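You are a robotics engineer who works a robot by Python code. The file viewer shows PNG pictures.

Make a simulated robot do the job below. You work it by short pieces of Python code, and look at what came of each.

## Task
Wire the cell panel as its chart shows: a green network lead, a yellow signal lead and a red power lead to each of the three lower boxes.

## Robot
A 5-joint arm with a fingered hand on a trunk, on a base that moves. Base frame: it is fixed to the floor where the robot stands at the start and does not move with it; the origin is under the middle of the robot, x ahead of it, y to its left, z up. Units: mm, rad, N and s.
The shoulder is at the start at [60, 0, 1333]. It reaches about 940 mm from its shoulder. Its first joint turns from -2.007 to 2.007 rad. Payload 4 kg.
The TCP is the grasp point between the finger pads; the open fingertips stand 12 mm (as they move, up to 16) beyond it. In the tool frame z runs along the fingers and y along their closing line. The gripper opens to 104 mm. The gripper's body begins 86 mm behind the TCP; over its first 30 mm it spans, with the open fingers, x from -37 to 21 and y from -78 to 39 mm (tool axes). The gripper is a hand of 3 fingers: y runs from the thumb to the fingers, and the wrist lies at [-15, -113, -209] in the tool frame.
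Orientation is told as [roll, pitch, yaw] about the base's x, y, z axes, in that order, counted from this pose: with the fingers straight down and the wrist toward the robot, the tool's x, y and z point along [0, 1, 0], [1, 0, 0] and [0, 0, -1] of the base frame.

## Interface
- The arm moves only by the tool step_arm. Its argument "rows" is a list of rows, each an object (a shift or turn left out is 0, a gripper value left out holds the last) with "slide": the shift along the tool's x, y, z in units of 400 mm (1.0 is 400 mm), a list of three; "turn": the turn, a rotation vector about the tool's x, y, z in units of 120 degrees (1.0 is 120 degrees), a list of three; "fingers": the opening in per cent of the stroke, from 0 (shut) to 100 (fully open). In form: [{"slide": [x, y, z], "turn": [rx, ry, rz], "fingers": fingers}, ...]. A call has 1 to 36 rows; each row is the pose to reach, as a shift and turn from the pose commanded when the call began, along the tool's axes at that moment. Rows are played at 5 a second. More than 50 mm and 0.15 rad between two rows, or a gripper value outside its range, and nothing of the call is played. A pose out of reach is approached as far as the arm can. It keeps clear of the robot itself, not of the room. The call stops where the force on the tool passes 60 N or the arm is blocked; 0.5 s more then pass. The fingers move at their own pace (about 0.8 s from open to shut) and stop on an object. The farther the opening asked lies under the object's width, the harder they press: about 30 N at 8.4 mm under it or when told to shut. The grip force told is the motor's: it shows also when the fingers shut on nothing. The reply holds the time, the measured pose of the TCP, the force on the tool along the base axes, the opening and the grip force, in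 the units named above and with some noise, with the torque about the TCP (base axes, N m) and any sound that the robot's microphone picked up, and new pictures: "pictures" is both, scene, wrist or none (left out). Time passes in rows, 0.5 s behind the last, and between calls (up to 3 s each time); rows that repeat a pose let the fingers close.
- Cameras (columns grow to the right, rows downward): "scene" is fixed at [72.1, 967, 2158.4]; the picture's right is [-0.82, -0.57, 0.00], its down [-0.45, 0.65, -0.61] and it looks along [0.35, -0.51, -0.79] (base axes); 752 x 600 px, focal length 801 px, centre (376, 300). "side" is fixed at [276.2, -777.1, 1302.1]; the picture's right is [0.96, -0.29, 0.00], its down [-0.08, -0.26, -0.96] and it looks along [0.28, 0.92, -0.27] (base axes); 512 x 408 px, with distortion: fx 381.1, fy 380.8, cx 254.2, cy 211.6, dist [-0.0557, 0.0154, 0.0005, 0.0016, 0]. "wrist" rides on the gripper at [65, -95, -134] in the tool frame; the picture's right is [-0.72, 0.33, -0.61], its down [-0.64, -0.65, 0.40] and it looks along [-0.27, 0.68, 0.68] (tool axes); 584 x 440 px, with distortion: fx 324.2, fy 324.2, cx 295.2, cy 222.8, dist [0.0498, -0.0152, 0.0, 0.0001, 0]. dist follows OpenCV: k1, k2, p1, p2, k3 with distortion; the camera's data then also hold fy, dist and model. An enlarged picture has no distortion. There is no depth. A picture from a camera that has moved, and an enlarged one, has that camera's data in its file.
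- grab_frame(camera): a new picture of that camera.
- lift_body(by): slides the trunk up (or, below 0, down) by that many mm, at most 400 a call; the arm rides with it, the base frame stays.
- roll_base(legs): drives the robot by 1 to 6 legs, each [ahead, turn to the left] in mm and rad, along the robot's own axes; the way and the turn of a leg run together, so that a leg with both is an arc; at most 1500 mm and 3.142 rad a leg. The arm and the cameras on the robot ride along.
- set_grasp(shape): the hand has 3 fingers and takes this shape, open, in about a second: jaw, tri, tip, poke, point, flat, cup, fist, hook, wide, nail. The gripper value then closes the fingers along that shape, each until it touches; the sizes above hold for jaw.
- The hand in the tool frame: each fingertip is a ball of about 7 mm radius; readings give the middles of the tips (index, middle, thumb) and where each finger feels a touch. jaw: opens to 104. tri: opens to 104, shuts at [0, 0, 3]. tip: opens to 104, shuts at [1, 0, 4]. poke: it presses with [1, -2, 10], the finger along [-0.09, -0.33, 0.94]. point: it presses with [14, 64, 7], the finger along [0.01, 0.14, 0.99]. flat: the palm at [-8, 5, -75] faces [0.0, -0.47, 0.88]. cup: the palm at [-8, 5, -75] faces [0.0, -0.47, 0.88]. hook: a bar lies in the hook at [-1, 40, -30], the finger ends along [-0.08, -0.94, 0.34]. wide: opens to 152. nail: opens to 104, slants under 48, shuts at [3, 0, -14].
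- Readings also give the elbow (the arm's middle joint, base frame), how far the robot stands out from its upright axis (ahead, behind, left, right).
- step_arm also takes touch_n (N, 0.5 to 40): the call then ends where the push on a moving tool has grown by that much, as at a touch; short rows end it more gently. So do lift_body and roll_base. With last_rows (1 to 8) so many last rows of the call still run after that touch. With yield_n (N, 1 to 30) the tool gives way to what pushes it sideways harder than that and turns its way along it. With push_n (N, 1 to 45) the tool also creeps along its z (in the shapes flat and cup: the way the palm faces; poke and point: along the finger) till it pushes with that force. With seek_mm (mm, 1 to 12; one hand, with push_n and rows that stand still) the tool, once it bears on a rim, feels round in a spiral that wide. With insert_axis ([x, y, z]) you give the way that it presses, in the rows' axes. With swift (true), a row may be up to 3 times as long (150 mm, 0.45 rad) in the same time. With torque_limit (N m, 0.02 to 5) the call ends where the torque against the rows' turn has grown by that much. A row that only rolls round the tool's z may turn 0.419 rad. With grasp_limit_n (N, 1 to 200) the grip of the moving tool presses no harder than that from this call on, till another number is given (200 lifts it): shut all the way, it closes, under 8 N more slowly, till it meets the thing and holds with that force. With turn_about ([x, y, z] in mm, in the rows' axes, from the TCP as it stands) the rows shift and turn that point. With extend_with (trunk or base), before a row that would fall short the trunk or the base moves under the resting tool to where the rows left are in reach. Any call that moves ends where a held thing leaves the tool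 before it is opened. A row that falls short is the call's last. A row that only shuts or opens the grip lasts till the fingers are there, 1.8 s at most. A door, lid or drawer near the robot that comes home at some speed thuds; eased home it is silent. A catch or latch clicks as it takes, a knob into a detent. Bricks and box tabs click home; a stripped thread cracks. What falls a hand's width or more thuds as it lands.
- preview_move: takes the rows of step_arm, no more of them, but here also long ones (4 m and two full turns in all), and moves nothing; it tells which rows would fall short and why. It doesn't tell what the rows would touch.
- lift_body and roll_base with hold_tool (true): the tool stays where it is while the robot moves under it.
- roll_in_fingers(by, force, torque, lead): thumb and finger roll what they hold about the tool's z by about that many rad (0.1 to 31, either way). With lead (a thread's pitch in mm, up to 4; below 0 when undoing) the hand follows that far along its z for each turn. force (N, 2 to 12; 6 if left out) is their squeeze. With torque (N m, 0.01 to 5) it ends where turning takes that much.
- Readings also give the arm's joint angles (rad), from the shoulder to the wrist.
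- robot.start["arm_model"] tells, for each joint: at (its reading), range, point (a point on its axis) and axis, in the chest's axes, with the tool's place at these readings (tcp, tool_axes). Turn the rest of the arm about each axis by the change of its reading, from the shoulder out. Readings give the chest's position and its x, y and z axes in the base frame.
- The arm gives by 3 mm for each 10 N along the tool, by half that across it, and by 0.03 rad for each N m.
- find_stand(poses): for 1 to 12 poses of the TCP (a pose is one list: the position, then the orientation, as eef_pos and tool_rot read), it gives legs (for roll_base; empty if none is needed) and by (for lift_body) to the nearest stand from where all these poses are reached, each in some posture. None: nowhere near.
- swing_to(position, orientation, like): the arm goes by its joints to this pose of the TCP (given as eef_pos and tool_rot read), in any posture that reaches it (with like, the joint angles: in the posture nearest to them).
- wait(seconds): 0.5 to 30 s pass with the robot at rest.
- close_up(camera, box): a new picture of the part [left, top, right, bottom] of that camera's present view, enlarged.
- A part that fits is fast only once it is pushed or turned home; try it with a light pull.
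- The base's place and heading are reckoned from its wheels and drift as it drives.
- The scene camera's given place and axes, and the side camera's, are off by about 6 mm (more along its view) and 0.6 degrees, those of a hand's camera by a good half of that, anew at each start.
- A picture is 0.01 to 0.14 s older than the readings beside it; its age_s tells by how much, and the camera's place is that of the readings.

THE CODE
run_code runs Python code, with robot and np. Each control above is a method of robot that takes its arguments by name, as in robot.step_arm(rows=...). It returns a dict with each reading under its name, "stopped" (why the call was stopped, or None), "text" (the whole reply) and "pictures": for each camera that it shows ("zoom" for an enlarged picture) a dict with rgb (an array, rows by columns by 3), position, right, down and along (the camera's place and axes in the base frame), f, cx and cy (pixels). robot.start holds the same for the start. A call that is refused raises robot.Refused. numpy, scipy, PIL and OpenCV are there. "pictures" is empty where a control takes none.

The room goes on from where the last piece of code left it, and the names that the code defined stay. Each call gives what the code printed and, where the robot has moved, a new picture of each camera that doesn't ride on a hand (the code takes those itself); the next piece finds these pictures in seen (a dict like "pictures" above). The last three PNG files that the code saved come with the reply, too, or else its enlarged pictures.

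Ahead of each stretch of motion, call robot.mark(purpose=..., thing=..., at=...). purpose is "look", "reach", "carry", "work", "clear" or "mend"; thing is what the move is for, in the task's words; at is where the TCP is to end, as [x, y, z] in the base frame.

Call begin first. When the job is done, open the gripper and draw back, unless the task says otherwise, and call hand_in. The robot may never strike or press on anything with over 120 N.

Request:
begin()

```text
The code runs in /workdir/runs/start0.
clock: 0.0
eef_pos: [179.9, 365.6, 1340.2]
tool_rot: [0.007, 0.0, 1.205]
force: [0.4, 0.2, 0.4]
moment: [0.0, -0.01, -0.03]
grip_width: 103.6
grasp_force: 0.2
shape: jaw
fingertips: [[5.6, 58.6, 3.2], [-10.5, 59.1, 5.0], [-0.5, -59.1, 2.1]]
joint angles: [-1.215, -0.302, 0.0, 2.316, 0.0, 0.482, 0.012]
elbow: [35.2, -61.4, 1664.7]
trunk travel left (down, up): [-846.0, 144.0]
robot x, y, heading: [0.3, -0.5, -0.003]
stands out: [286.0, 286.0, 436.0, 326.0]
chest position: [-0.3, 0.2, 1333.1]
chest axes: [[1.0, 0.0, 0.0], [0.0, 1.0, -0.0001], [0.0, 0.0001, 1.0]]
at 0 s; pictures: scene, side
```

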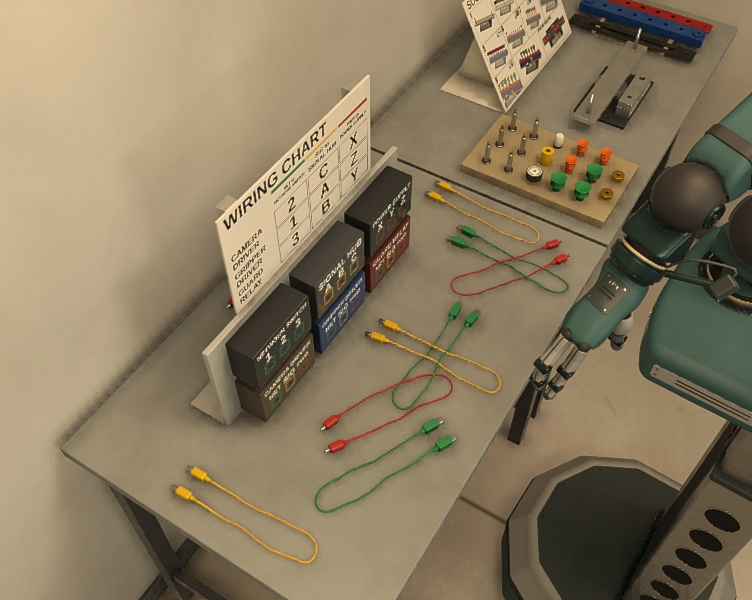

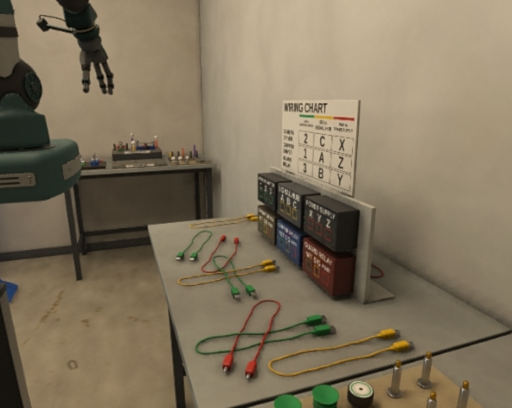

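```python
print(robot.start.keys())
for k,v in robot.start.items():
    if k not in('pictures','text'): print(k,v)
for k,v in robot.start['pictures'].items():
    print(k,{a:b for a,b in v.items() if a!='rgb'})
from PIL import Image
def sv(p,name):
    Image.fromarray(p['rgb']).save(name)
z=robot.close_up(camera='scene',box=[200,60,420,340]); print(z['text']); sv(z['pictures']['zoom'],'a.png')
z=robot.close_up(camera='scene',box=[215,260,395,430]); sv(z['pictures']['zoom'],'b.png')
z=robot.close_up(camera='side',box=[240,160,390,310]); sv(z['pictures']['zoom'],'c.png')
print({a:b for a,b in z['pictures']['zoom'].items() if a!='rgb'})
```

```text
dict_keys(['stopped', 'text', 'clock', 'eef_pos', 'tool_rot', 'force', 'moment', 'grip_width', 'grasp_force', 'shape', 'fingertips', 'joint angles', 'elbow', 'trunk travel left (down, up)', 'robot x, y, heading', 'stands out', 'chest position', 'chest axes', 'pictures', 'arm_model'])
stopped None
clock 0.0
eef_pos [179.9, 365.6, 1340.2]
tool_rot [0.007, 0.0, 1.205]
force [0.4, 0.2, 0.4]
moment [0.0, -0.01, -0.03]
grip_width 103.6
grasp_force 0.2
shape jaw
fingertips [[5.6, 58.6, 3.2], [-10.5, 59.1, 5.0], [-0.5, -59.1, 2.1]]
joint angles [-1.215, -0.302, 0.0, 2.316, 0.0, 0.482, 0.012]
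elbow [35.2, -61.4, 1664.7]
trunk travel left (down, up) [-846.0, 144.0]
robot x, y, heading [0.3, -0.5, -0.003]
stands out [286.0, 286.0, 436.0, 326.0]
chest position [-0.3, 0.2, 1333.1]
chest axes [[1.0, 0.0, 0.0], [0.0, 1.0, -0.0001], [0.0, 0.0001, 1.0]]
arm_model {'at': [-1.2144, -0.30177, 0.0, 2.31588, 0.0, 0.48189, 0.01187], 'range': [[-1.95477, 1.95477], [-0.31416, 2.70526], [0.0, 0.0], [0.03491, 2.56563], [0.0, 0.0], [-2.00713, 2.00713], [-3.00197, 3.00197]], 'point': [[60.0, -0.2, -99.9], [60.0, -0.2, 0.1], [49.5, -28.5, 97.3], [37.3, -61.3, 335.2], [78.6, 49.8, 320.3], [154.6, 253.9, 216.9], [169.3, 293.4, 161.0]], 'axis': [[0.0, 0.0001, -1.0], [-0.9372, 0.3489, 0.0001], [0.0, 0.0, 0.0], [-0.9372, 0.3489, 0.0001], [0.0, 0.0, 0.0], [-0.9372, 0.3489, 0.0001], [0.2099, 0.564, -0.7986]], 'slides': [False, False, False, False, False, False, False], 'tcp': [179.7, 365.8, 7.8], 'tool_axes': [[-0.9338, 0.3577, 0.0072], [0.3578, 0.9338, 0.0], [-0.0067, 0.0026, -1.0]]}
scene {'position': array([  72.1,  967. , 2158.4]), 'right': array([-0.8234, -0.5674,  0.    ]), 'down': array([-0.4482,  0.6504, -0.6133]), 'along': array([ 0.348 , -0.505 , -0.7898]), 'f': 801.0, 'cx': 376.0, 'cy': 300.0, 'age_s': 0.073}
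wrist {'position': array([  84.7,  301.2, 1473.9]), 'right': array([0.7934, 0.0462, 0.6069]), 'down': array([ 0.3614, -0.838 , -0.4088]), 'along': array([ 0.4898,  0.5437, -0.6816]), 'f': 324.2, 'cx': 295.2, 'cy': 222.8, 'fy': 324.2, 'dist': array([ 0.0498, -0.0152,  0.    ,  0.0001,  0.    ]), 'model': 'radial', 'age_s': 0.025}
side {'position': array([ 276.2, -777.1, 1302.1]), 'right': array([ 0.958 , -0.2868,  0.    ]), 'down': array([-0.0784, -0.2617, -0.9619]), 'along': array([ 0.2759,  0.9215, -0.2732]), 'f': 381.1, 'cx': 254.2, 'cy': 211.6, 'fy': 380.8, 'dist': array([-0.0557,  0.0154,  0.0005,  0.0016,  0.    ]), 'model': 'radial', 'age_s': 0.1}
2.14 times; it has an f, cx and cy of its own
{'position': array([ 276.2, -777.1, 1302.1]), 'right': array([ 0.958 , -0.2868,  0.    ]), 'down': array([-0.0784, -0.2617, -0.9619]), 'along': array([ 0.2759,  0.9215, -0.2732]), 'f': 1030.8, 'cx': 90.1, 'cy': 140.7, 'age_s': 0.1}
at 0 s; pictures: a.png, b.png, c.png
```

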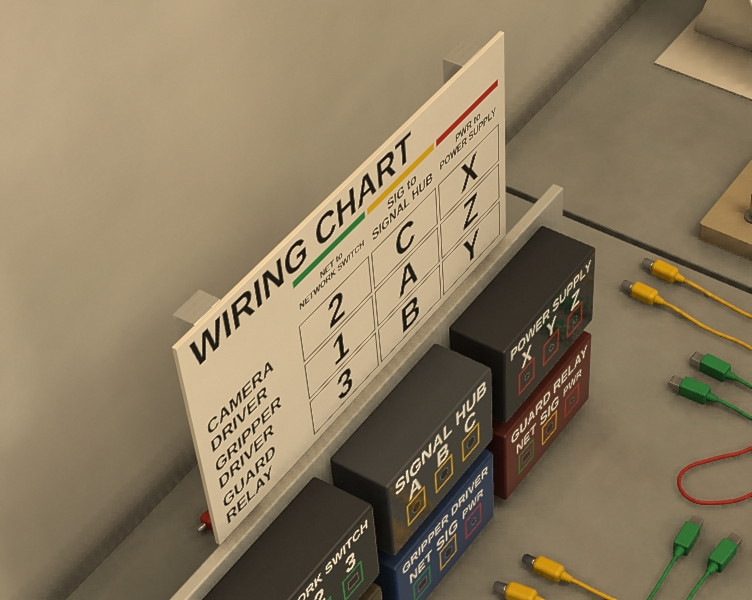

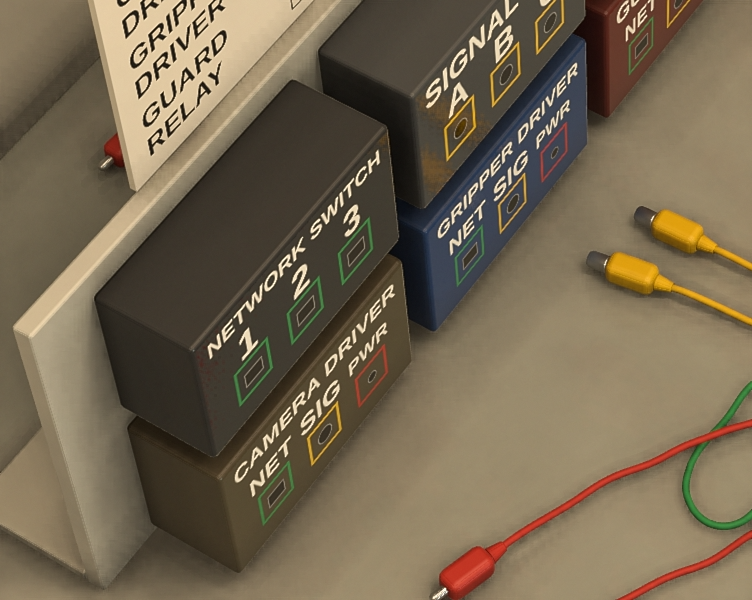

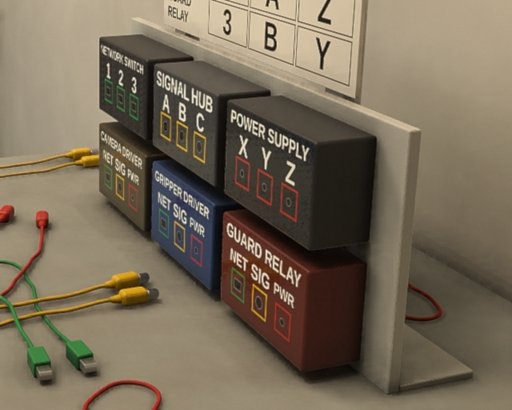

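```python
z=robot.close_up(camera='scene',box=[150,220,310,380]); sv(z['pictures']['zoom'],'a.png')
z=robot.close_up(camera='side',box=[330,220,430,320]); sv(z['pictures']['zoom'],'b.png')
z=robot.grab_frame(camera='wrist'); sv(z['pictures']['wrist'],'c.png')
```

```text
at 0 s; pictures: a.png, b.png, c.png
```

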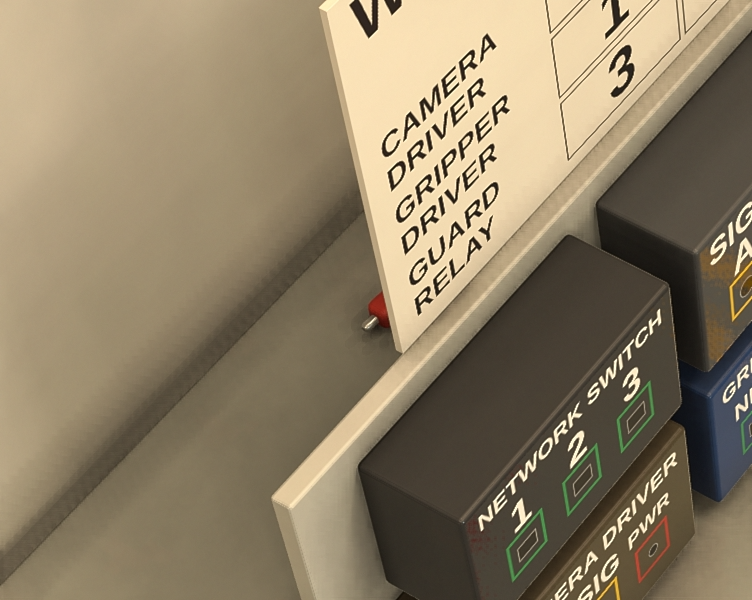

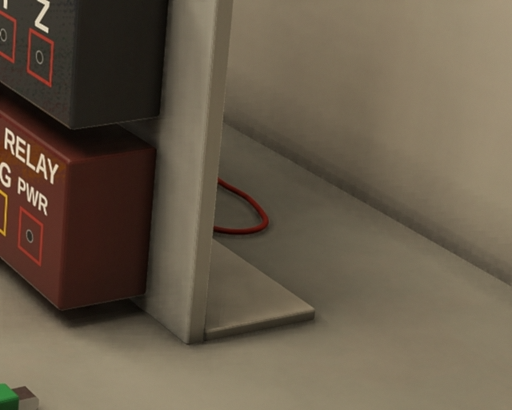

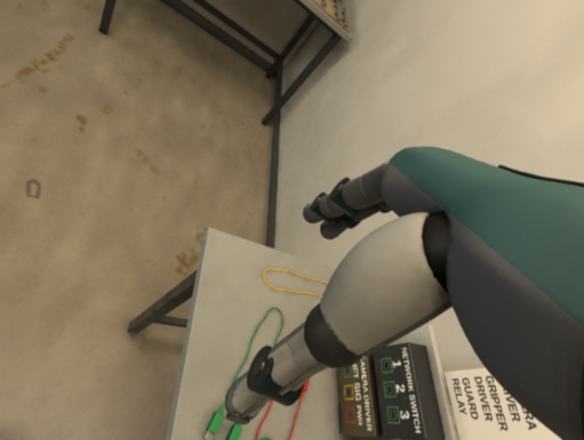

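```python
z=robot.close_up(camera='scene',box=[410,160,590,304]); sv(z['pictures']['zoom'],'a.png')
z=robot.close_up(camera='scene',box=[305,290,515,460]); sv(z['pictures']['zoom'],'b.png')
z=robot.close_up(camera='scene',box=[160,400,470,590]); sv(z['pictures']['zoom'],'c.png')
```

```text
at 0 s; pictures: a.png, b.png, c.png
```

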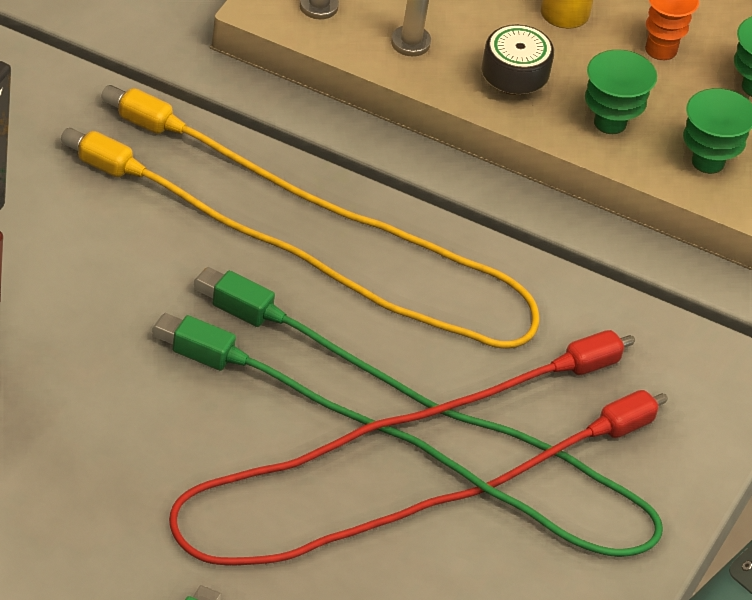

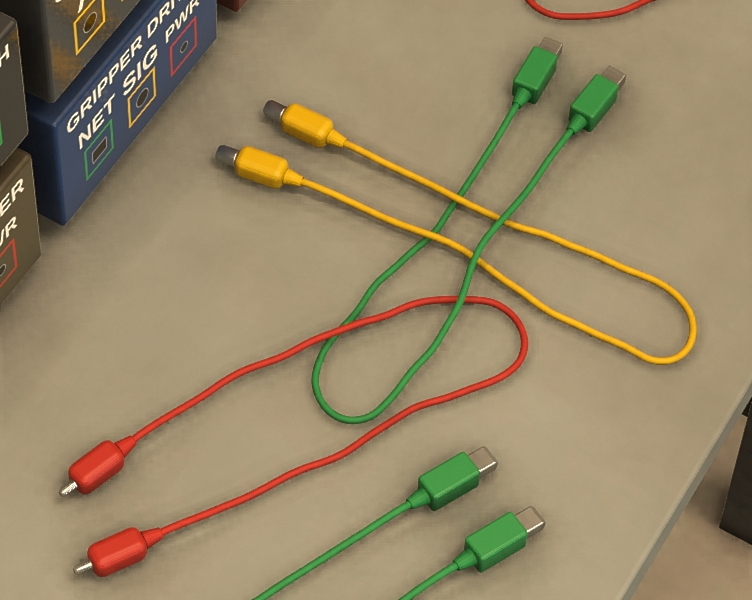

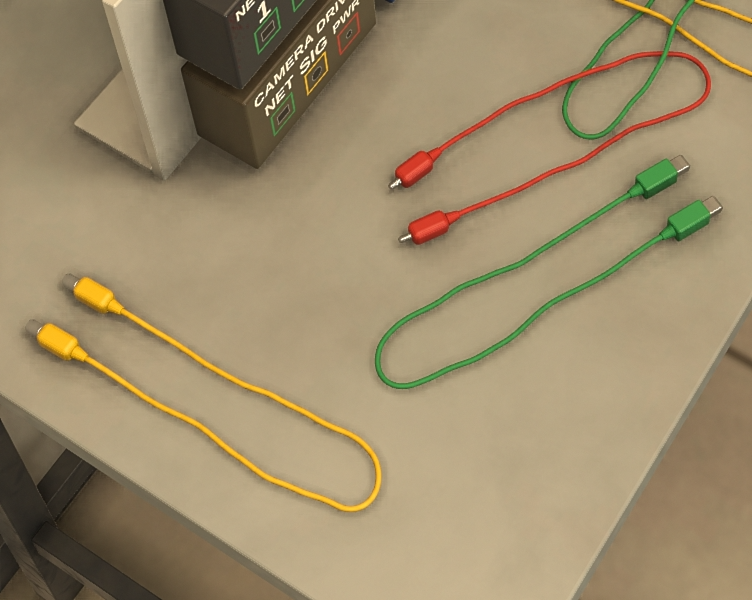

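```python
import cv2, pickle
from scipy.spatial.transform import Rotation as Rot
from scipy.optimize import least_squares
np.set_printoptions(precision=2,suppress=True,linewidth=160)
Z={}
def zoom(cam,box,name):
    z=robot.close_up(camera=cam,box=box)['pictures']['zoom']; Z[name]=z; sv(z,name+'.png'); return z
def ray(p,u,v):
    if 'dist' in p and p.get('dist') is not None:
        K=np.array([[p['f'],0,p['cx']],[0,p.get('fy',p['f']),p['cy']],[0,0,1]])
        x,y=cv2.undistortPoints(np.array([[[u,v]]],float),K,np.array(p['dist']))[0,0]
    else:
        x=(u-p['cx'])/p['f']; y=(v-p['cy'])/p['f']
    d=np.array(p['along'])+x*np.array(p['right'])+y*np.array(p['down'])
    return np.array(p['position'],float),d/np.linalg.norm(d)
def proj(p,X):
    X=np.atleast_2d(X)-p['position']
    c=np.stack([X@p['right'],X@p['down'],X@p['along']],1)
    x=c[:,0]/c[:,2]; y=c[:,1]/c[:,2]
    if 'dist' in p:
        k1,k2,p1,p2,k3=p['dist']; r2=x*x+y*y; s=1+k1*r2+k2*r2*r2+k3*r2**3
        x,y=x*s+2*p1*x*y+p2*(r2+2*x*x), y*s+p1*(r2+2*y*y)+2*p2*x*y
    return np.stack([x*p['f']+p['cx'],y*p.get('fy',p['f'])+p['cy']],1)
def tri(*rays):
    A=np.zeros((3,3));b=np.zeros(3)
    for o,d in rays:
        M=np.eye(3)-np.outer(d,d);A+=M;b+=M@o
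    X=np.linalg.solve(A,b)
    return X,[float(np.linalg.norm(np.cross(X-o,d))) for o,d in rays]
def onz(p,u,v,z):
    o,d=ray(p,u,v); return o+d*(z-o[2])/d[2]
zoom('scene',[235,310,335,420],'s1'); zoom('scene',[300,250,400,350],'s2'); zoom('scene',[340,180,440,290],'s3')
```

```text
at 0 s; pictures: s1.png, s2.png, s3.png
```

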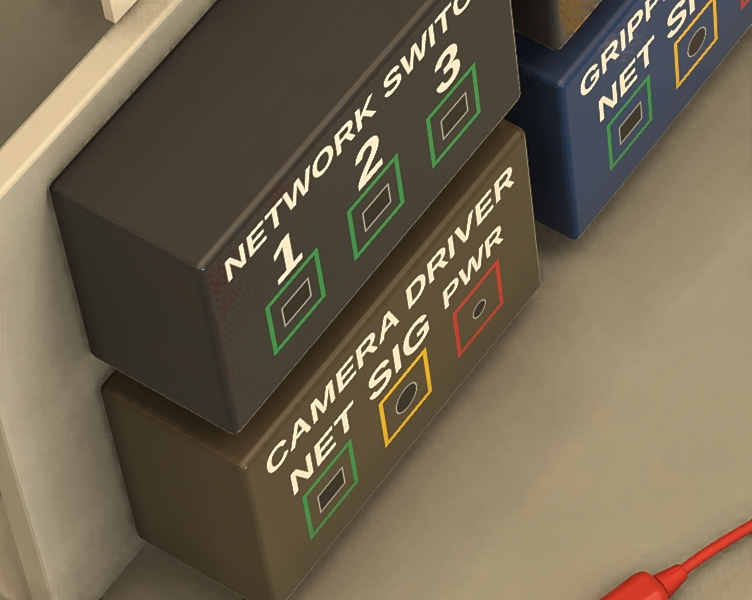

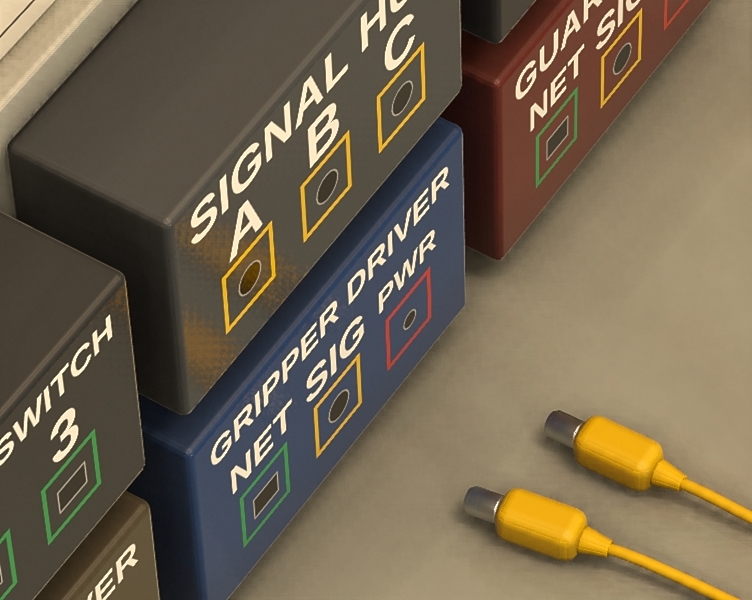

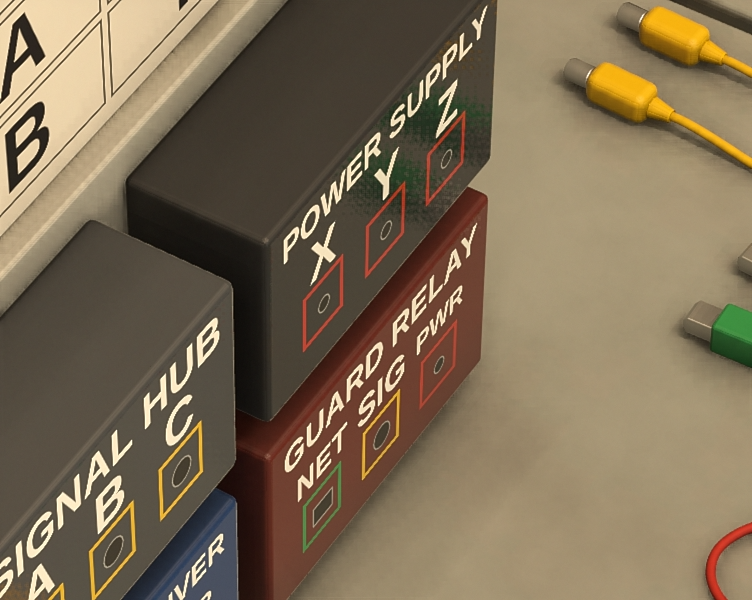

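```python
zoom('side',[245,170,330,238],'d1'); zoom('side',[265,205,350,273],'d2'); zoom('side',[285,225,380,310],'d3')
```

```text
at 0 s; pictures: d1.png, d2.png, d3.png
```

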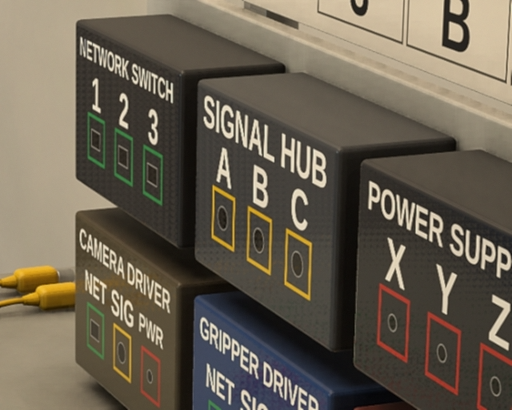

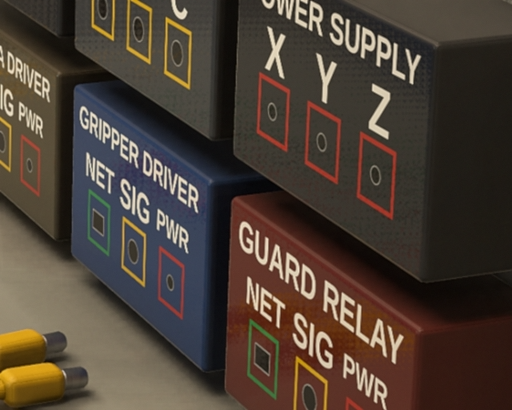

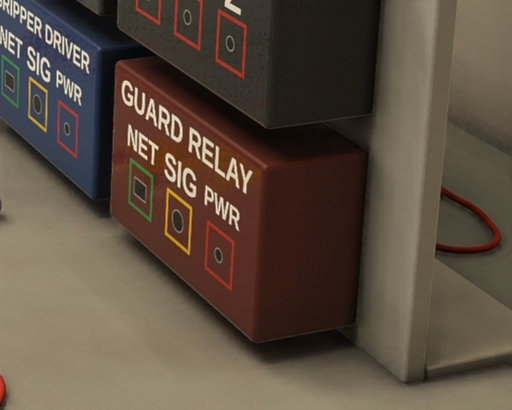

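```python
obs={
'1':(('s1',296.5,301),('d1',96,140.5)),
'2':(('s1',376,207.5),('d1',123.5,157)),
'3':(('s1',454.5,115.5),('d1',153,175)),
'A':(('s2',250.5,277),('d1',223,217.5)),
'B':(('s2',327.5,186.5),('d1',259,240)),
'C':(('s2',402,97),('d1',297.5,264)),
'X':(('s3',323.5,303),('d2',272.5,112)),
'Y':(('s3',386,230),('d2',322,142)),
'Z':(('s3',446.5,158.5),('d2',375.5,174.5)),
'cN':(('s1',331.5,489.5),('d1',95.5,331)),
'cS':(('s1',406,398),('d1',122,353)),
'cP':(('s1',479,308),('d1',150.5,376)),
'gN':(('s2',266,495),('d2',98.5,222)),
'gS':(('s2',339,405.5),('d2',133.5,251.5)),
'gP':(('s2',409.5,319),('d2',171,282.5)),
'rN':(('s3',322.5,507),('d3',140.5,189.5)),
'rS':(('s3',381.5,435),('d3',178,221)),
'rP':(('s3',439,364),('d3',219,255)),
}
S0={}
for k,o in obs.items():
    X,e=tri(*[ray(Z[n],u,v) for n,u,v in o]); S0[k]=X; print(k,X,np.round(e,1))
zoom('scene',[355,300,495,412],'s4'); zoom('side',[205,245,290,313],'d4'); zoom('side',[290,300,420,404],'d5')
```

```text
1 [ 659.46  443.98 1000.42] [7.3 7.3]
2 [ 661.65  401.28 1000.14] [7.7 7.7]
3 [663.77 357.82 999.81] [8. 8.]
A [668.08 263.56 999.63] [8.5 8.5]
B [670.27 220.51 999.05] [8.7 8.7]
C [672.51 177.21 998.73] [8.7 8.7]
X [677.33  82.72 997.64] [9.3 9.3]
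Y [679.41  39.43 997.35] [9.7 9.7]
Z [681.49  -3.87 997.19] [10. 10.]
cN [659.58 444.74 885.5 ] [7.6 7.6]
cS [661.67 401.83 885.25] [7.8 7.8]
cP [663.78 358.5  885.31] [8. 8.]
gN [668.36 264.22 884.39] [8.5 8.5]
gS [670.56 220.79 883.83] [8.7 8.7]
gP [672.78 177.64 883.42] [8.9 8.9]
rN [677.45  83.23 882.72] [9.4 9.4]
rS [679.53  39.94 882.25] [9.6 9.6]
rP [681.71  -3.62 881.99] [9.8 9.8]
at 0 s; pictures: s4.png, d4.png, d5.png
```

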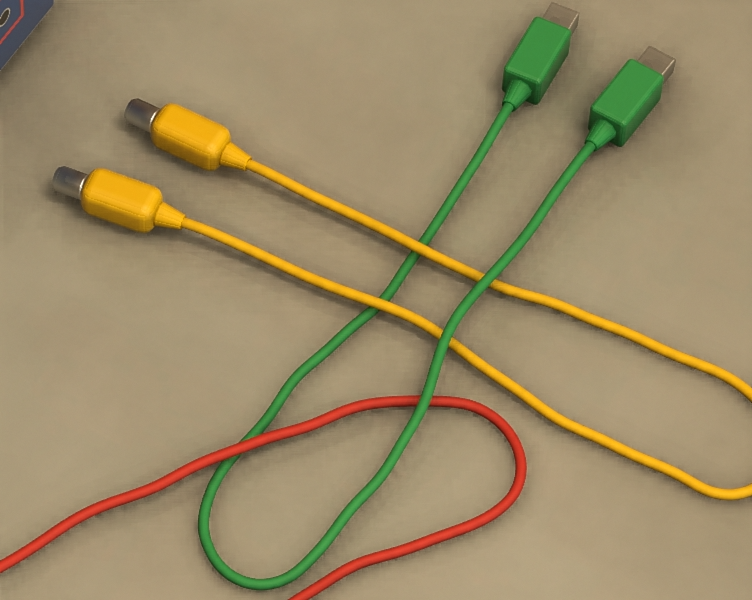

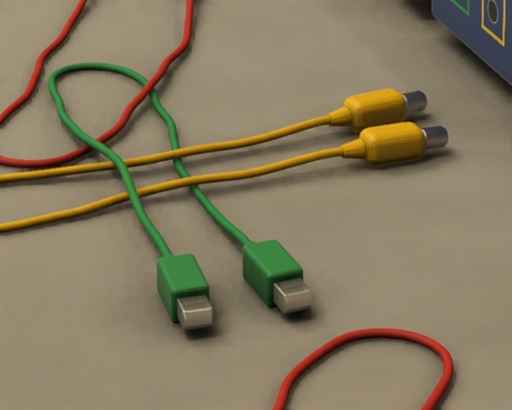

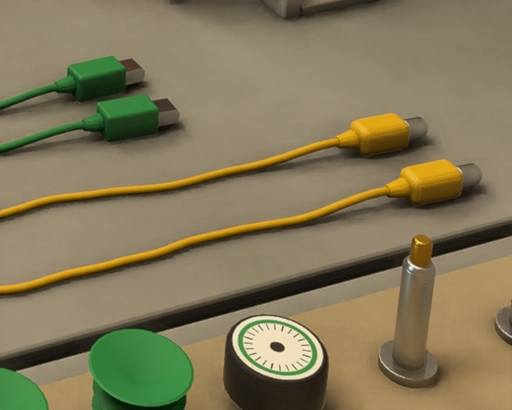

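```python
zoom('scene',[510,315,635,415],'h1'); zoom('side',[55,35,140,103],'h2'); zoom('wrist',[320,330,466,440],'w1')
def toolR(rot):
    R0=np.array([[0,1,0],[1,0,0],[0,0,-1]],float).T
    return Rot.from_euler('xyz',rot).as_matrix()@R0
def rot_of(R):
    R0=np.array([[0,1,0],[1,0,0],[0,0,-1]],float).T
    return Rot.from_matrix(R@R0.T).as_euler('xyz')
st=robot.start
R=toolR(st['tool_rot']); print(R)
tips=np.array(st['eef_pos'])+np.array(st['fingertips'])@R.T
print(tips); print(proj(Z['h1'],tips)); print(proj(Z['h2'],tips))
print({a:b for a,b in Z['w1'].items() if a!='rgb'})
```

```text
[[-0.93  0.36 -0.01]
 [ 0.36  0.93  0.  ]
 [ 0.01  0.   -1.  ]]
[[ 195.61  422.33 1337.04]
 [ 210.81  417.05 1335.13]
 [ 159.21  310.24 1338.1 ]]
[[227.71 377.93]
 [170.86 328.7 ]
 [629.01  85.55]]
[[317.23 345.26]
 [349.65 349.27]
 [210.17 334.08]]
{'position': array([  84.7,  301.2, 1473.9]), 'right': array([0.79, 0.05, 0.61]), 'down': array([ 0.36, -0.84, -0.41]), 'along': array([ 0.49,  0.54, -0.68]), 'f': 1318.0, 'cx': -99.0, 'cy': -426.4, 'age_s': 0.025}
at 0 s; pictures: h1.png, h2.png, w1.png
```

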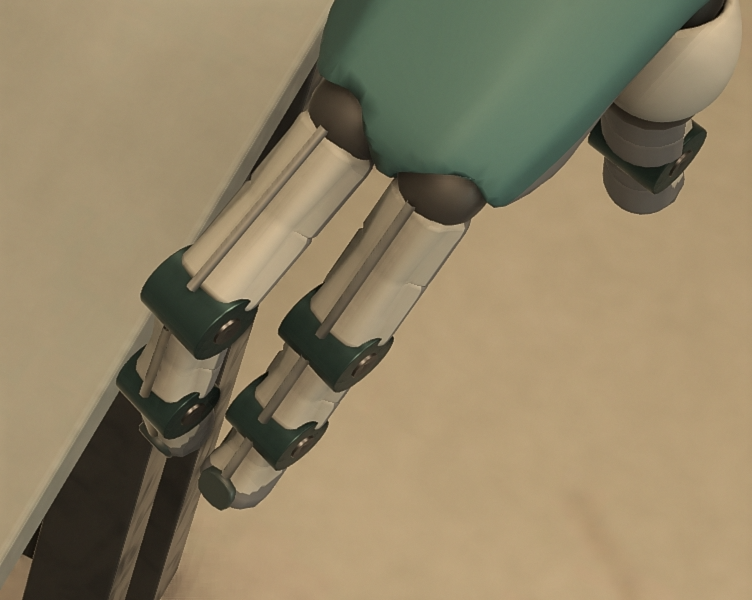

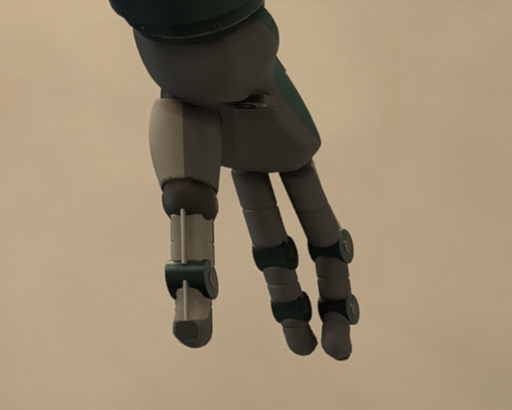

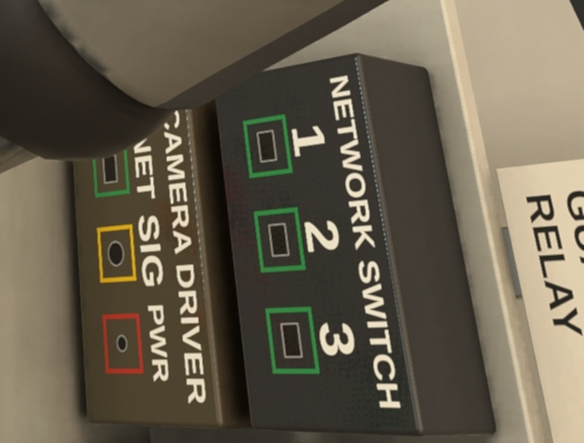

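```python
def corr(p,c):
    # c: 3 pos, 3 rotvec (base axes)
    q=dict(p); Rm=Rot.from_rotvec(c[3:6]).as_matrix()
    q['position']=np.array(p['position'])+c[:3]
    for k in('right','down','along'): q[k]=Rm@np.array(p[k])
    return q
def corrw(p,c,Rt):
    return corr(p,np.r_[Rt@c[:3],Rt@c[3:6]])
names=[['1','2','3','A','B','C','X','Y','Z'],['cN','cS','cP','gN','gS','gP','rN','rS','rP']]
def grid(g):
    x,y,z,yaw,pitch,bp,dz=g
    l=np.array([-np.sin(yaw),np.cos(yaw),0]); out={}
    for r in range(2):
        for i,k in enumerate(names[r]):
            out[k]=np.array([x,y,z])-l*((i//3-1)*bp+(i%3-1)*pitch)+[0,0,dz*(1-r)]
    return out
wobs={'1':(267,146),'2':(279,240),'3':(292,340.5),'cS':(116,253),'cP':(122,343.5)}
tobs=[('h1',0,243,477),('h1',1,180,426),('h1',2,640,181),('h2',0,301,338),('h2',1,337,343),('h2',2,193,329)]
free={ # shared points
 'Y2a_tip':[('s4',60,180),('d4',424,100)],
 'Y2b_tip':[('s4',131,112),('d4',444,137)],
 'Y2a_boot':[('s4',184,221),('d4',331,119)],
 'Y2b_boot':[('s4',248,164),('d4',342,150)],
}
camof=lambda n:{'s':0,'h1':0,'d':1,'h2':1,'w':2}[n if n[0]=='h' else n[0]]
def res(x):
    cs=x[:18].reshape(3,6); G=grid(x[18:25]); F=x[25:].reshape(-1,3)
    def cam(n):
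        i=camof(n); return corrw(Z[n],cs[2],R) if i==2 else corr(Z[n],cs[i])
    r=[]
    for k,o in obs.items():
        for n,u,v in o: r+=list((proj(cam(n),G[k])[0]-[u,v])/1.0)
    for k,(u,v) in wobs.items(): r+=list((proj(cam('w1'),G[k])[0]-[u,v])/1.0)
    for n,i,u,v in tobs: r+=list((proj(cam(n),tips[i])[0]-[u,v])/(7 if n=='h1' else 3.5))
    for j,(k,o) in enumerate(free.items()):
        for n,u,v in o: r+=list((proj(cam(n),F[j])[0]-[u,v])/3.0)
    for i in range(3):
        s=1 if i<2 else .6
        r+=list(cs[i,:3]/(6*s))+list(cs[i,3:]/(0.0105*s))
    return np.array(r)
x0=np.r_[np.zeros(18),670,220,884,0.05,43,180,115,np.array([tri(*[ray(Z[n],u,v) for n,u,v in o])[0] for o in free.values()]).ravel()]
sol=least_squares(res,x0,x_scale='jac'); x=sol.x
np.set_printoptions(precision=3)
print(sol.cost, x[:18].reshape(3,6), x[18:25], x[25:].reshape(-1,3),sep='\n')
cov=np.linalg.inv(sol.jac.T@sol.jac); print(np.sqrt(np.diag(cov))[:25])
print(res(x).round(1))
CS=x[:18].reshape(3,6).copy(); GP=x[18:25].copy(); S=grid(GP)
```

```text
7.431631595021152
[[ 4.851 -6.779  2.004 -0.009 -0.007  0.002]
 [ 4.414 -1.217 -2.141 -0.     0.001 -0.002]
 [ 0.616 -2.044 -0.242  0.002  0.004  0.004]]
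[678.357 203.88  890.825   0.046  43.182 180.715 113.603]
[[635.775 189.038 854.234]
 [631.589 147.33  853.683]
 [585.795 179.046 855.315]
 [580.326 143.761 855.615]]
[2.456 2.972 3.84  0.002 0.002 0.004 4.218 4.745 1.777 0.001 0.002 0.004 2.891 2.893 2.379 0.003 0.003 0.005 2.132 2.638 2.526 0.004 0.189 0.701 0.566]
[-0.   0.6  0.2 -0.4  0.7 -0.5  0.  -0.1 -0.1 -0.1 -0.4 -0.2 -0.7  0.4  0.3  0.7 -0.3 -0.3  0.3  0.3  0.3  0.7  0.4  0.1  0.4 -0.1  0.  -0.5  0.1 -0.4 -0.1
 -0.2 -0.  -0.1  0.2  0.4 -0.2 -0.1 -0.1 -0.3  0.2 -0.5  0.1 -0.1 -0.   0.4 -0.1  0.5 -0.1 -0.1  0.   0.2 -0.3  0.2 -0.2 -0.4  0.  -0.  -0.3 -0.3  0.2 -0.
 -0.1  0.   0.1 -0.2  0.1 -0.1 -0.1  0.5  0.  -0.1  0.2 -0.   0.2 -0.   0.   0.2 -0.4  0.2 -0.2 -0.3 -0.5 -0.3  0.3 -0.2  0.3 -0.2  0.3  0.5 -0.7  0.2  0.2
 -0.2 -0.4 -0.5 -0.7  0.4 -0.1 -0.1 -0.2  0.1 -0.1 -0.1 -0.2  0.1  0.   0.   0.1 -0.   0.8 -1.1  0.3 -0.9 -0.6  0.2  0.7 -0.2 -0.4 -0.   0.1 -0.2  0.2 -0.6
 -0.1  0.3  0.7  0.6]
at 0 s; pictures: none, as the robot has not moved
```

```python
def czoom(cam,box,name=None):
    z=robot.close_up(camera=cam,box=[int(b) for b in box])['pictures']['zoom']
    z=corr(z,CS[0 if cam=='scene' else 1])
    if name: Z[name]=z; sv(z,name+'.png')
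    return z
SC=corr(robot.start['pictures']['scene'],CS[0]); SD=corr(robot.start['pictures']['side'],CS[1])
def ortho(p,xr,yr,z,s):
    # picture: up = +x, left = +y
    xs=np.arange(xr[1],xr[0],-1/s); ys=np.arange(yr[1],yr[0],-1/s)
    Y,X=np.meshgrid(ys,xs); P=np.stack([X.ravel(),Y.ravel(),np.full(X.size,z)],1)
    uv=proj(p,P).reshape(*X.shape,2).astype(np.float32)
    im=cv2.remap(p['rgb'],uv[...,0],uv[...,1],cv2.INTER_CUBIC)
    h,w=p['rgb'].shape[:2]
    ok=(uv[...,0]>0)&(uv[...,0]<w-1)&(uv[...,1]>0)&(uv[...,1]<h-1)
    return im,ok
def gridlines(im,xr,yr,s,step=50):
    im=im.copy()
    for xx in np.arange(np.ceil(xr[0]/step)*step,xr[1],step):
        r=int(round((xr[1]-xx)*s)); cv2.line(im,(0,r),(8,r),(255,255,255),1); cv2.putText(im,str(int(xx)),(10,r+4),0,0.4,(255,255,255),1)
        for yy in np.arange(np.ceil(yr[0]/step)*step,yr[1],step):
            c=int(round((yr[1]-yy)*s)); cv2.drawMarker(im,(c,r),(255,255,255),0,4,1)
    for yy in np.arange(np.ceil(yr[0]/step)*step,yr[1],step):
        c=int(round((yr[1]-yy)*s)); cv2.putText(im,str(int(yy)),(c-12,12),0,0.4,(255,255,255),1)
    return im
def topview(xr,yr,z=854,s=1.0,name='top.png',n=2,step=50):
    C=np.array([[x,y,z] for x in xr for y in yr]); uv=proj(SC,C)
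    u0,v0=np.maximum(uv.min(0)-3,0); u1,v1=np.minimum(uv.max(0)+3,[752,600])
    out=None
    for i in range(n):
        for j in range(n):
            b=[u0+(u1-u0)*i/n-2,v0+(v1-v0)*j/n-2,u0+(u1-u0)*(i+1)/n+2,v0+(v1-v0)*(j+1)/n+2]
            b=np.clip(b,0,[752,600,752,600])
            im,ok=ortho(czoom('scene',b),xr,yr,z,s)
            if out is None: out=np.zeros_like(im)
            out[ok]=im[ok]
    Image.fromarray(gridlines(out,xr,yr,s,step)).save(name); return out
_=topview((250,1100),(-400,900),z=850,s=1.0,n=3)
```

```text
at 0 s; pictures: top.png
```

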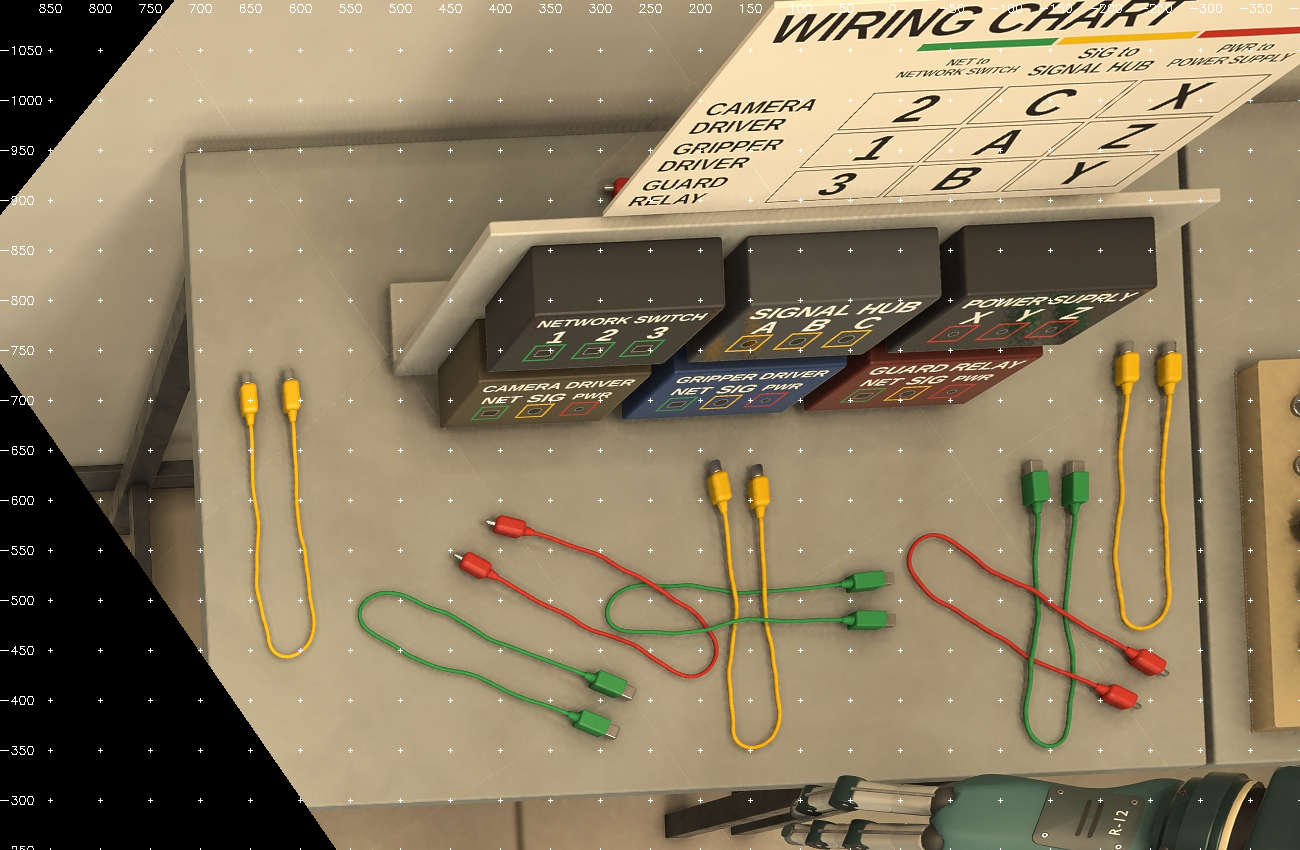

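```python
_=topview((570,660),(110,220),z=854,s=7,n=1,name='a.png',step=10)
_=topview((455,545),(-10,100),z=854,s=7,n=1,name='b.png',step=10)
_=topview((505,600),(350,460),z=854,s=7,n=1,name='c.png',step=10)
```

```text
at 0 s; pictures: a.png, b.png, c.png
```

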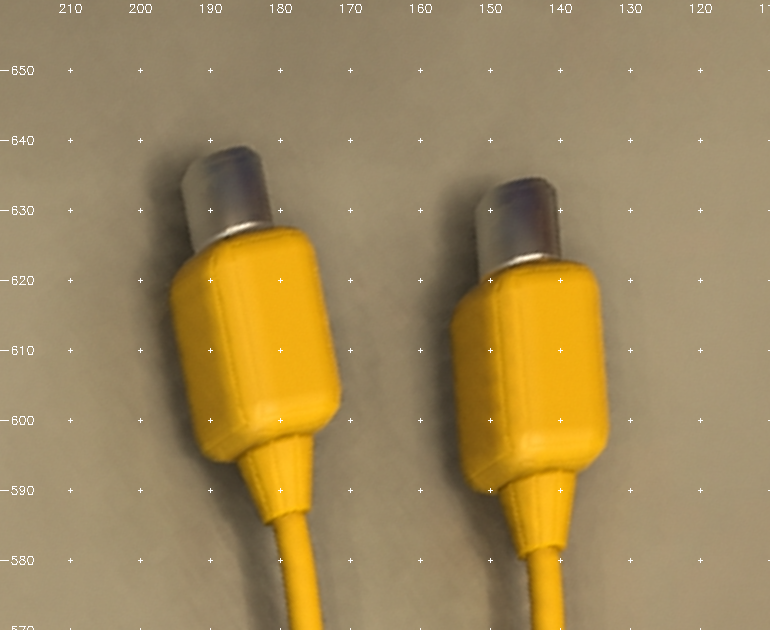

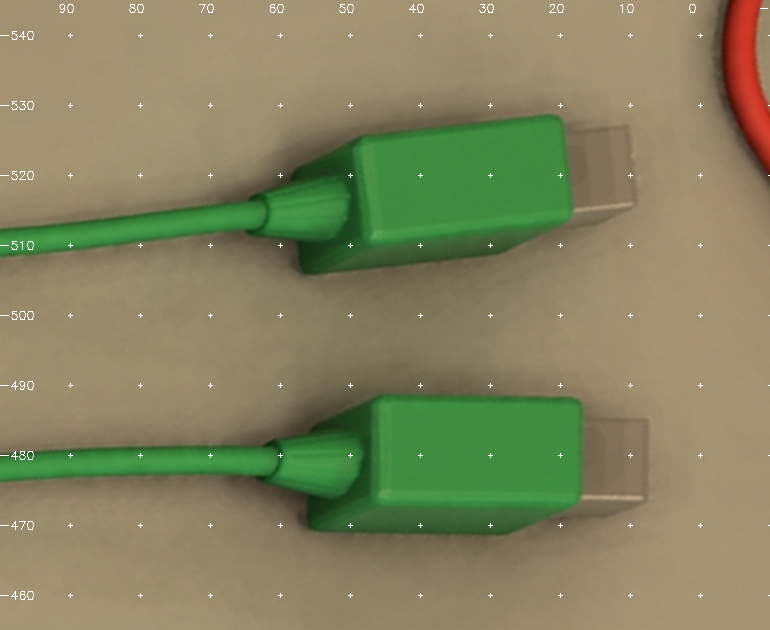

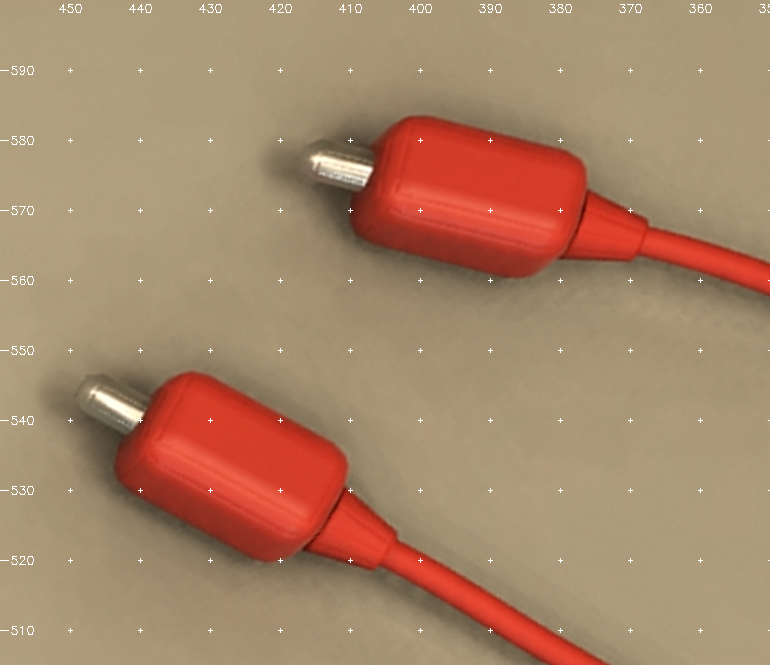

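```python
czoom('scene',[440,250,752,600],'a'); czoom('side',[0,0,260,408],'b'); czoom('scene',[40,420,266,600],'c')
```

```text
at 0 s; pictures: a.png, b.png, c.png
```

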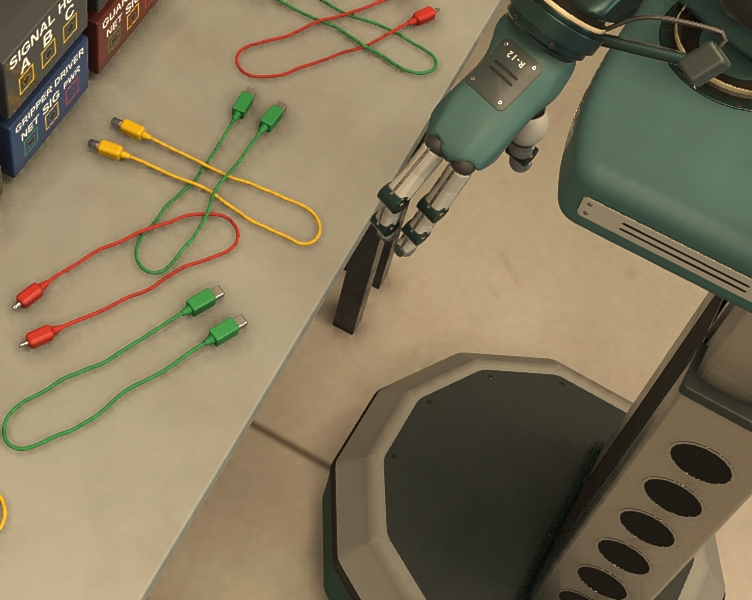

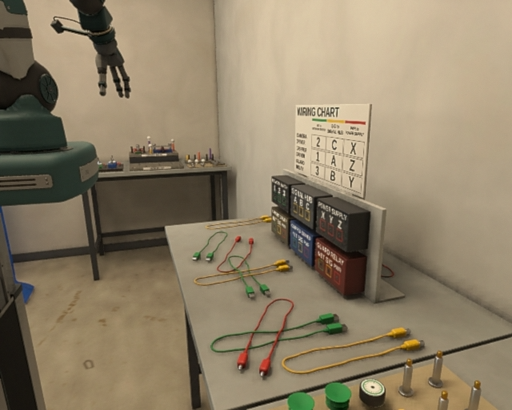

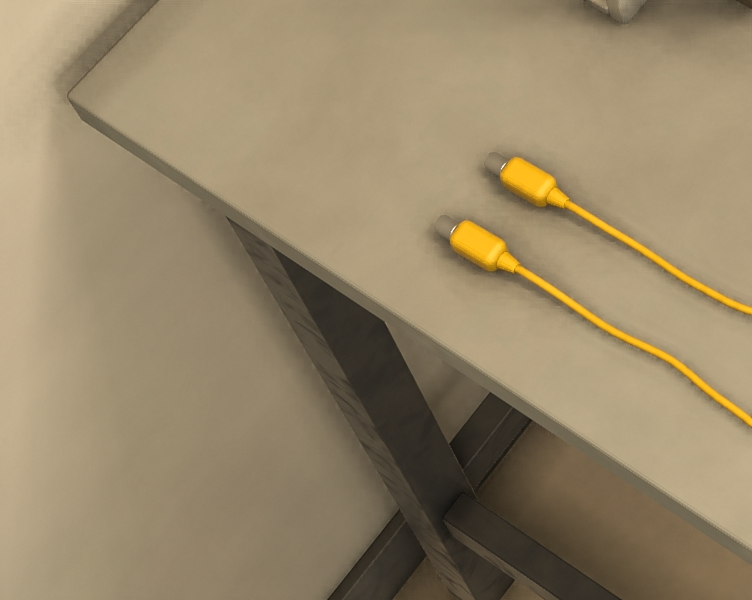

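```python
np.set_printoptions(precision=1)
print('chart TL',tri(ray(SC,214.5,220),ray(SD,283,100)))
print('chart TR',tri(ray(SC,369,75),ray(SD,359,100)))
print('chart BL',tri(ray(SC,235,313),ray(SD,283,172)))
print('plate TR',tri(ray(SC,397,148),ray(SD,374,208)))
print('plate TL',tri(ray(SC,205,352),ray(SD,272,168)))
print('leg foot right',onz(Z['a'],344,330,0),onz(Z['a'],380,287,0))
print('leg foot side left', onz(SD,186,392,0))
for uv in [(148,226),(512,330),(490,338)]: print('side table',uv,onz(SD,*uv,845.5))
for uv in [(62,449),(424,600),(604,245)]: print('scene table',uv,onz(SC,*uv,845.5))
# torso bottom-front-right corner, in side: assume x=~200
o,d=ray(SD,62,195)
for y in(-200,-150,-100): print('torso',o+d*(y-o[1])/d[1])
o,d=ray(SD,80,170)
for y in(0,100,150,200): print('torso',o+d*(y-o[1])/d[1])
for z in(1100,1150,1200): print(onz(Z['a'],562,190,z))
z=czoom('side',[340,240,440,320],'a'); z=czoom('side',[0,100,130,204],'b');z=czoom('side',[130,190,270,408],'c')
```

```text
chart TL (array([ 739.5,  418.3, 1312.3]), [1.2832281474770002, 1.2832281474764382])
chart TR (array([ 758.4,   -3.3, 1308.4]), [0.11018220235736034, 0.11018220235756714])
chart BL (array([ 744.5,  414.3, 1077.9]), [3.218885421713073, 3.2188854217131957])
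plate TR (array([ 755.8,  -94.6, 1081.2]), [1.7839152698853695, 1.7839152698852254])
plate TL (array([ 734.4,  502.3, 1077. ]), [1.3757808242429426, 1.3757808242430367])
leg foot right [ 398.8 -236.5    0. ] [ 387.2 -349.8    0. ]
leg foot side left [395.2 719.7   0. ]
side table (148, 226) [289.5 675.  845.5]
side table (512, 330) [ 996.6 -279.5  845.5]
side table (490, 338) [ 927.7 -286.9  845.5]
scene table (62, 449) [945.8 713.1 845.5]
scene table (424, 600) [255.7 566.2 845.5]
scene table (604, 245) [ 344.3 -314.7  845.5]
torso [ 168.3 -200.  1176.5]
torso [ 158.6 -150.  1165.8]
torso [ 148.9 -100.  1155.1]
torso [ 167.4    0.  1180.1]
torso [ 152.8  100.  1164.7]
torso [ 145.5  150.  1157.1]
torso [ 138.3  200.  1149.4]
[ 138.2  128.8 1100. ]
[ 135.3  168.  1150. ]
[ 132.4  207.2 1200. ]
at 0 s; pictures: a.png, b.png, c.png
```

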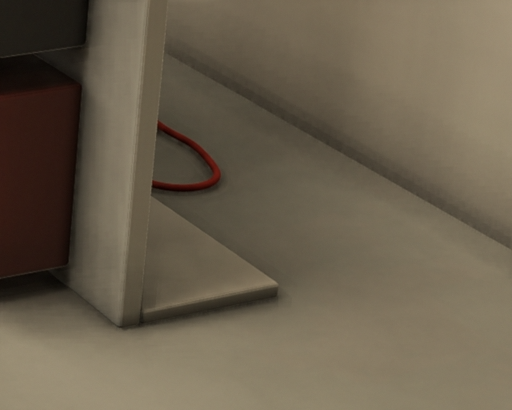

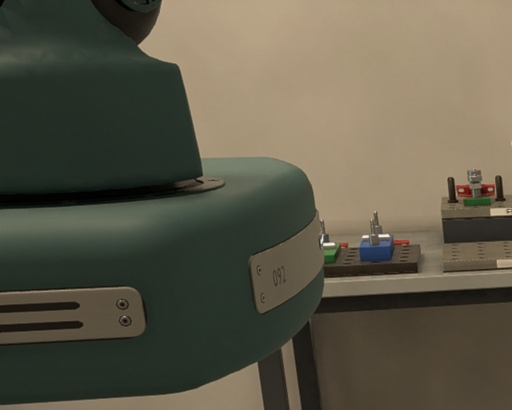

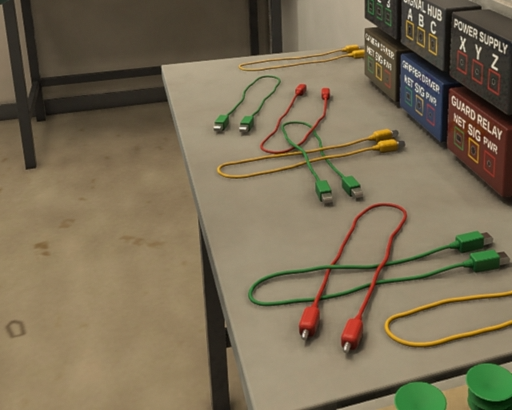

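```python
np.set_printoptions(precision=3)
AM=robot.start['arm_model']; JI=[0,1,3,5,6]
Q0=np.array(AM['at'])[JI]; QP=np.array(AM['point'])[JI]; QA=np.array(AM['axis'])[JI]; QA/=np.linalg.norm(QA,axis=1)[:,None]
QR=np.array(AM['range'])[JI]
TC0=np.array(AM['tcp']); 
_A=np.array(AM['tool_axes']); print(_A); print(toolR(st['tool_rot']))
u_,_,v_=np.linalg.svd(_A.T); TR0=u_@v_
def rv(v):
    return cv2.Rodrigues(np.asarray(v,float))[0]
def Rz(a): return np.array([[np.cos(a),-np.sin(a),0],[np.sin(a),np.cos(a),0],[0,0,1]])
def fk_chest(q,pts=False):
    Rm=np.eye(3);t=np.zeros(3);P=[]
    for i in range(5):
        P.append(Rm@QP[i]+t)
        Ri=rv(QA[i]*(q[i]-Q0[i])); t=Rm@(QP[i]-Ri@QP[i])+t; Rm=Rm@Ri
    if pts: return Rm@TC0+t,Rm@TR0,np.array(P)
    return Rm@TC0+t,Rm@TR0
def fk(q,b,pts=False):
    # b = x,y,heading,chest z
    o=fk_chest(q,pts); B=Rz(b[2]); t=np.array([b[0],b[1],b[3]])
    if pts: return B@o[0]+t,B@o[1],o[2]@B.T+t
    return B@o[0]+t,B@o[1]
def qof(r): return np.array(r['joint angles'])[JI]
def bof(r):
    c=r['chest position']; ax=np.array(r['chest axes']); return np.array([c[0],c[1],np.arctan2(ax[0,1],ax[0,0]),c[2]])
p_,R_=fk(qof(st),bof(st)); print(p_,st['eef_pos'],rot_of(R_),st['tool_rot'])
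print(fk_chest([0,0,0.0,0,0],True))
print(TR0.T@QA[4], TR0.T@(QP[3]-TC0), TR0.T@(QP[4]-TC0))
```

```text
[[-0.934  0.358  0.007]
 [ 0.358  0.934  0.   ]
 [-0.007  0.003 -1.   ]]
[[-0.934  0.358 -0.007]
 [ 0.358  0.934  0.003]
 [ 0.007  0.    -1.   ]]
[ 179.154  366.015 1340.923] [179.9, 365.6, 1340.2] [ 0.007 -0.     1.205] [0.007, 0.0, 1.205]
(array([ 95.296,  14.737, 929.365]), array([[ 0.   , -0.799,  0.602],
       [ 1.   , -0.   , -0.   ],
       [ 0.   ,  0.602,  0.799]]), array([[ 60.   ,  -0.2  , -99.9  ],
       [ 60.009,  -0.207,   0.1  ],
       [ 97.401,  -0.272, 339.426],
       [ 60.04 ,  -0.303, 693.981],
       [ 60.016,  -0.315, 763.99 ]]))
[0.    0.602 0.799] [ -15.09  -113.47  -209.216] [ -15.087  -71.326 -153.314]
at 0 s; pictures: none, as the robot has not moved
```

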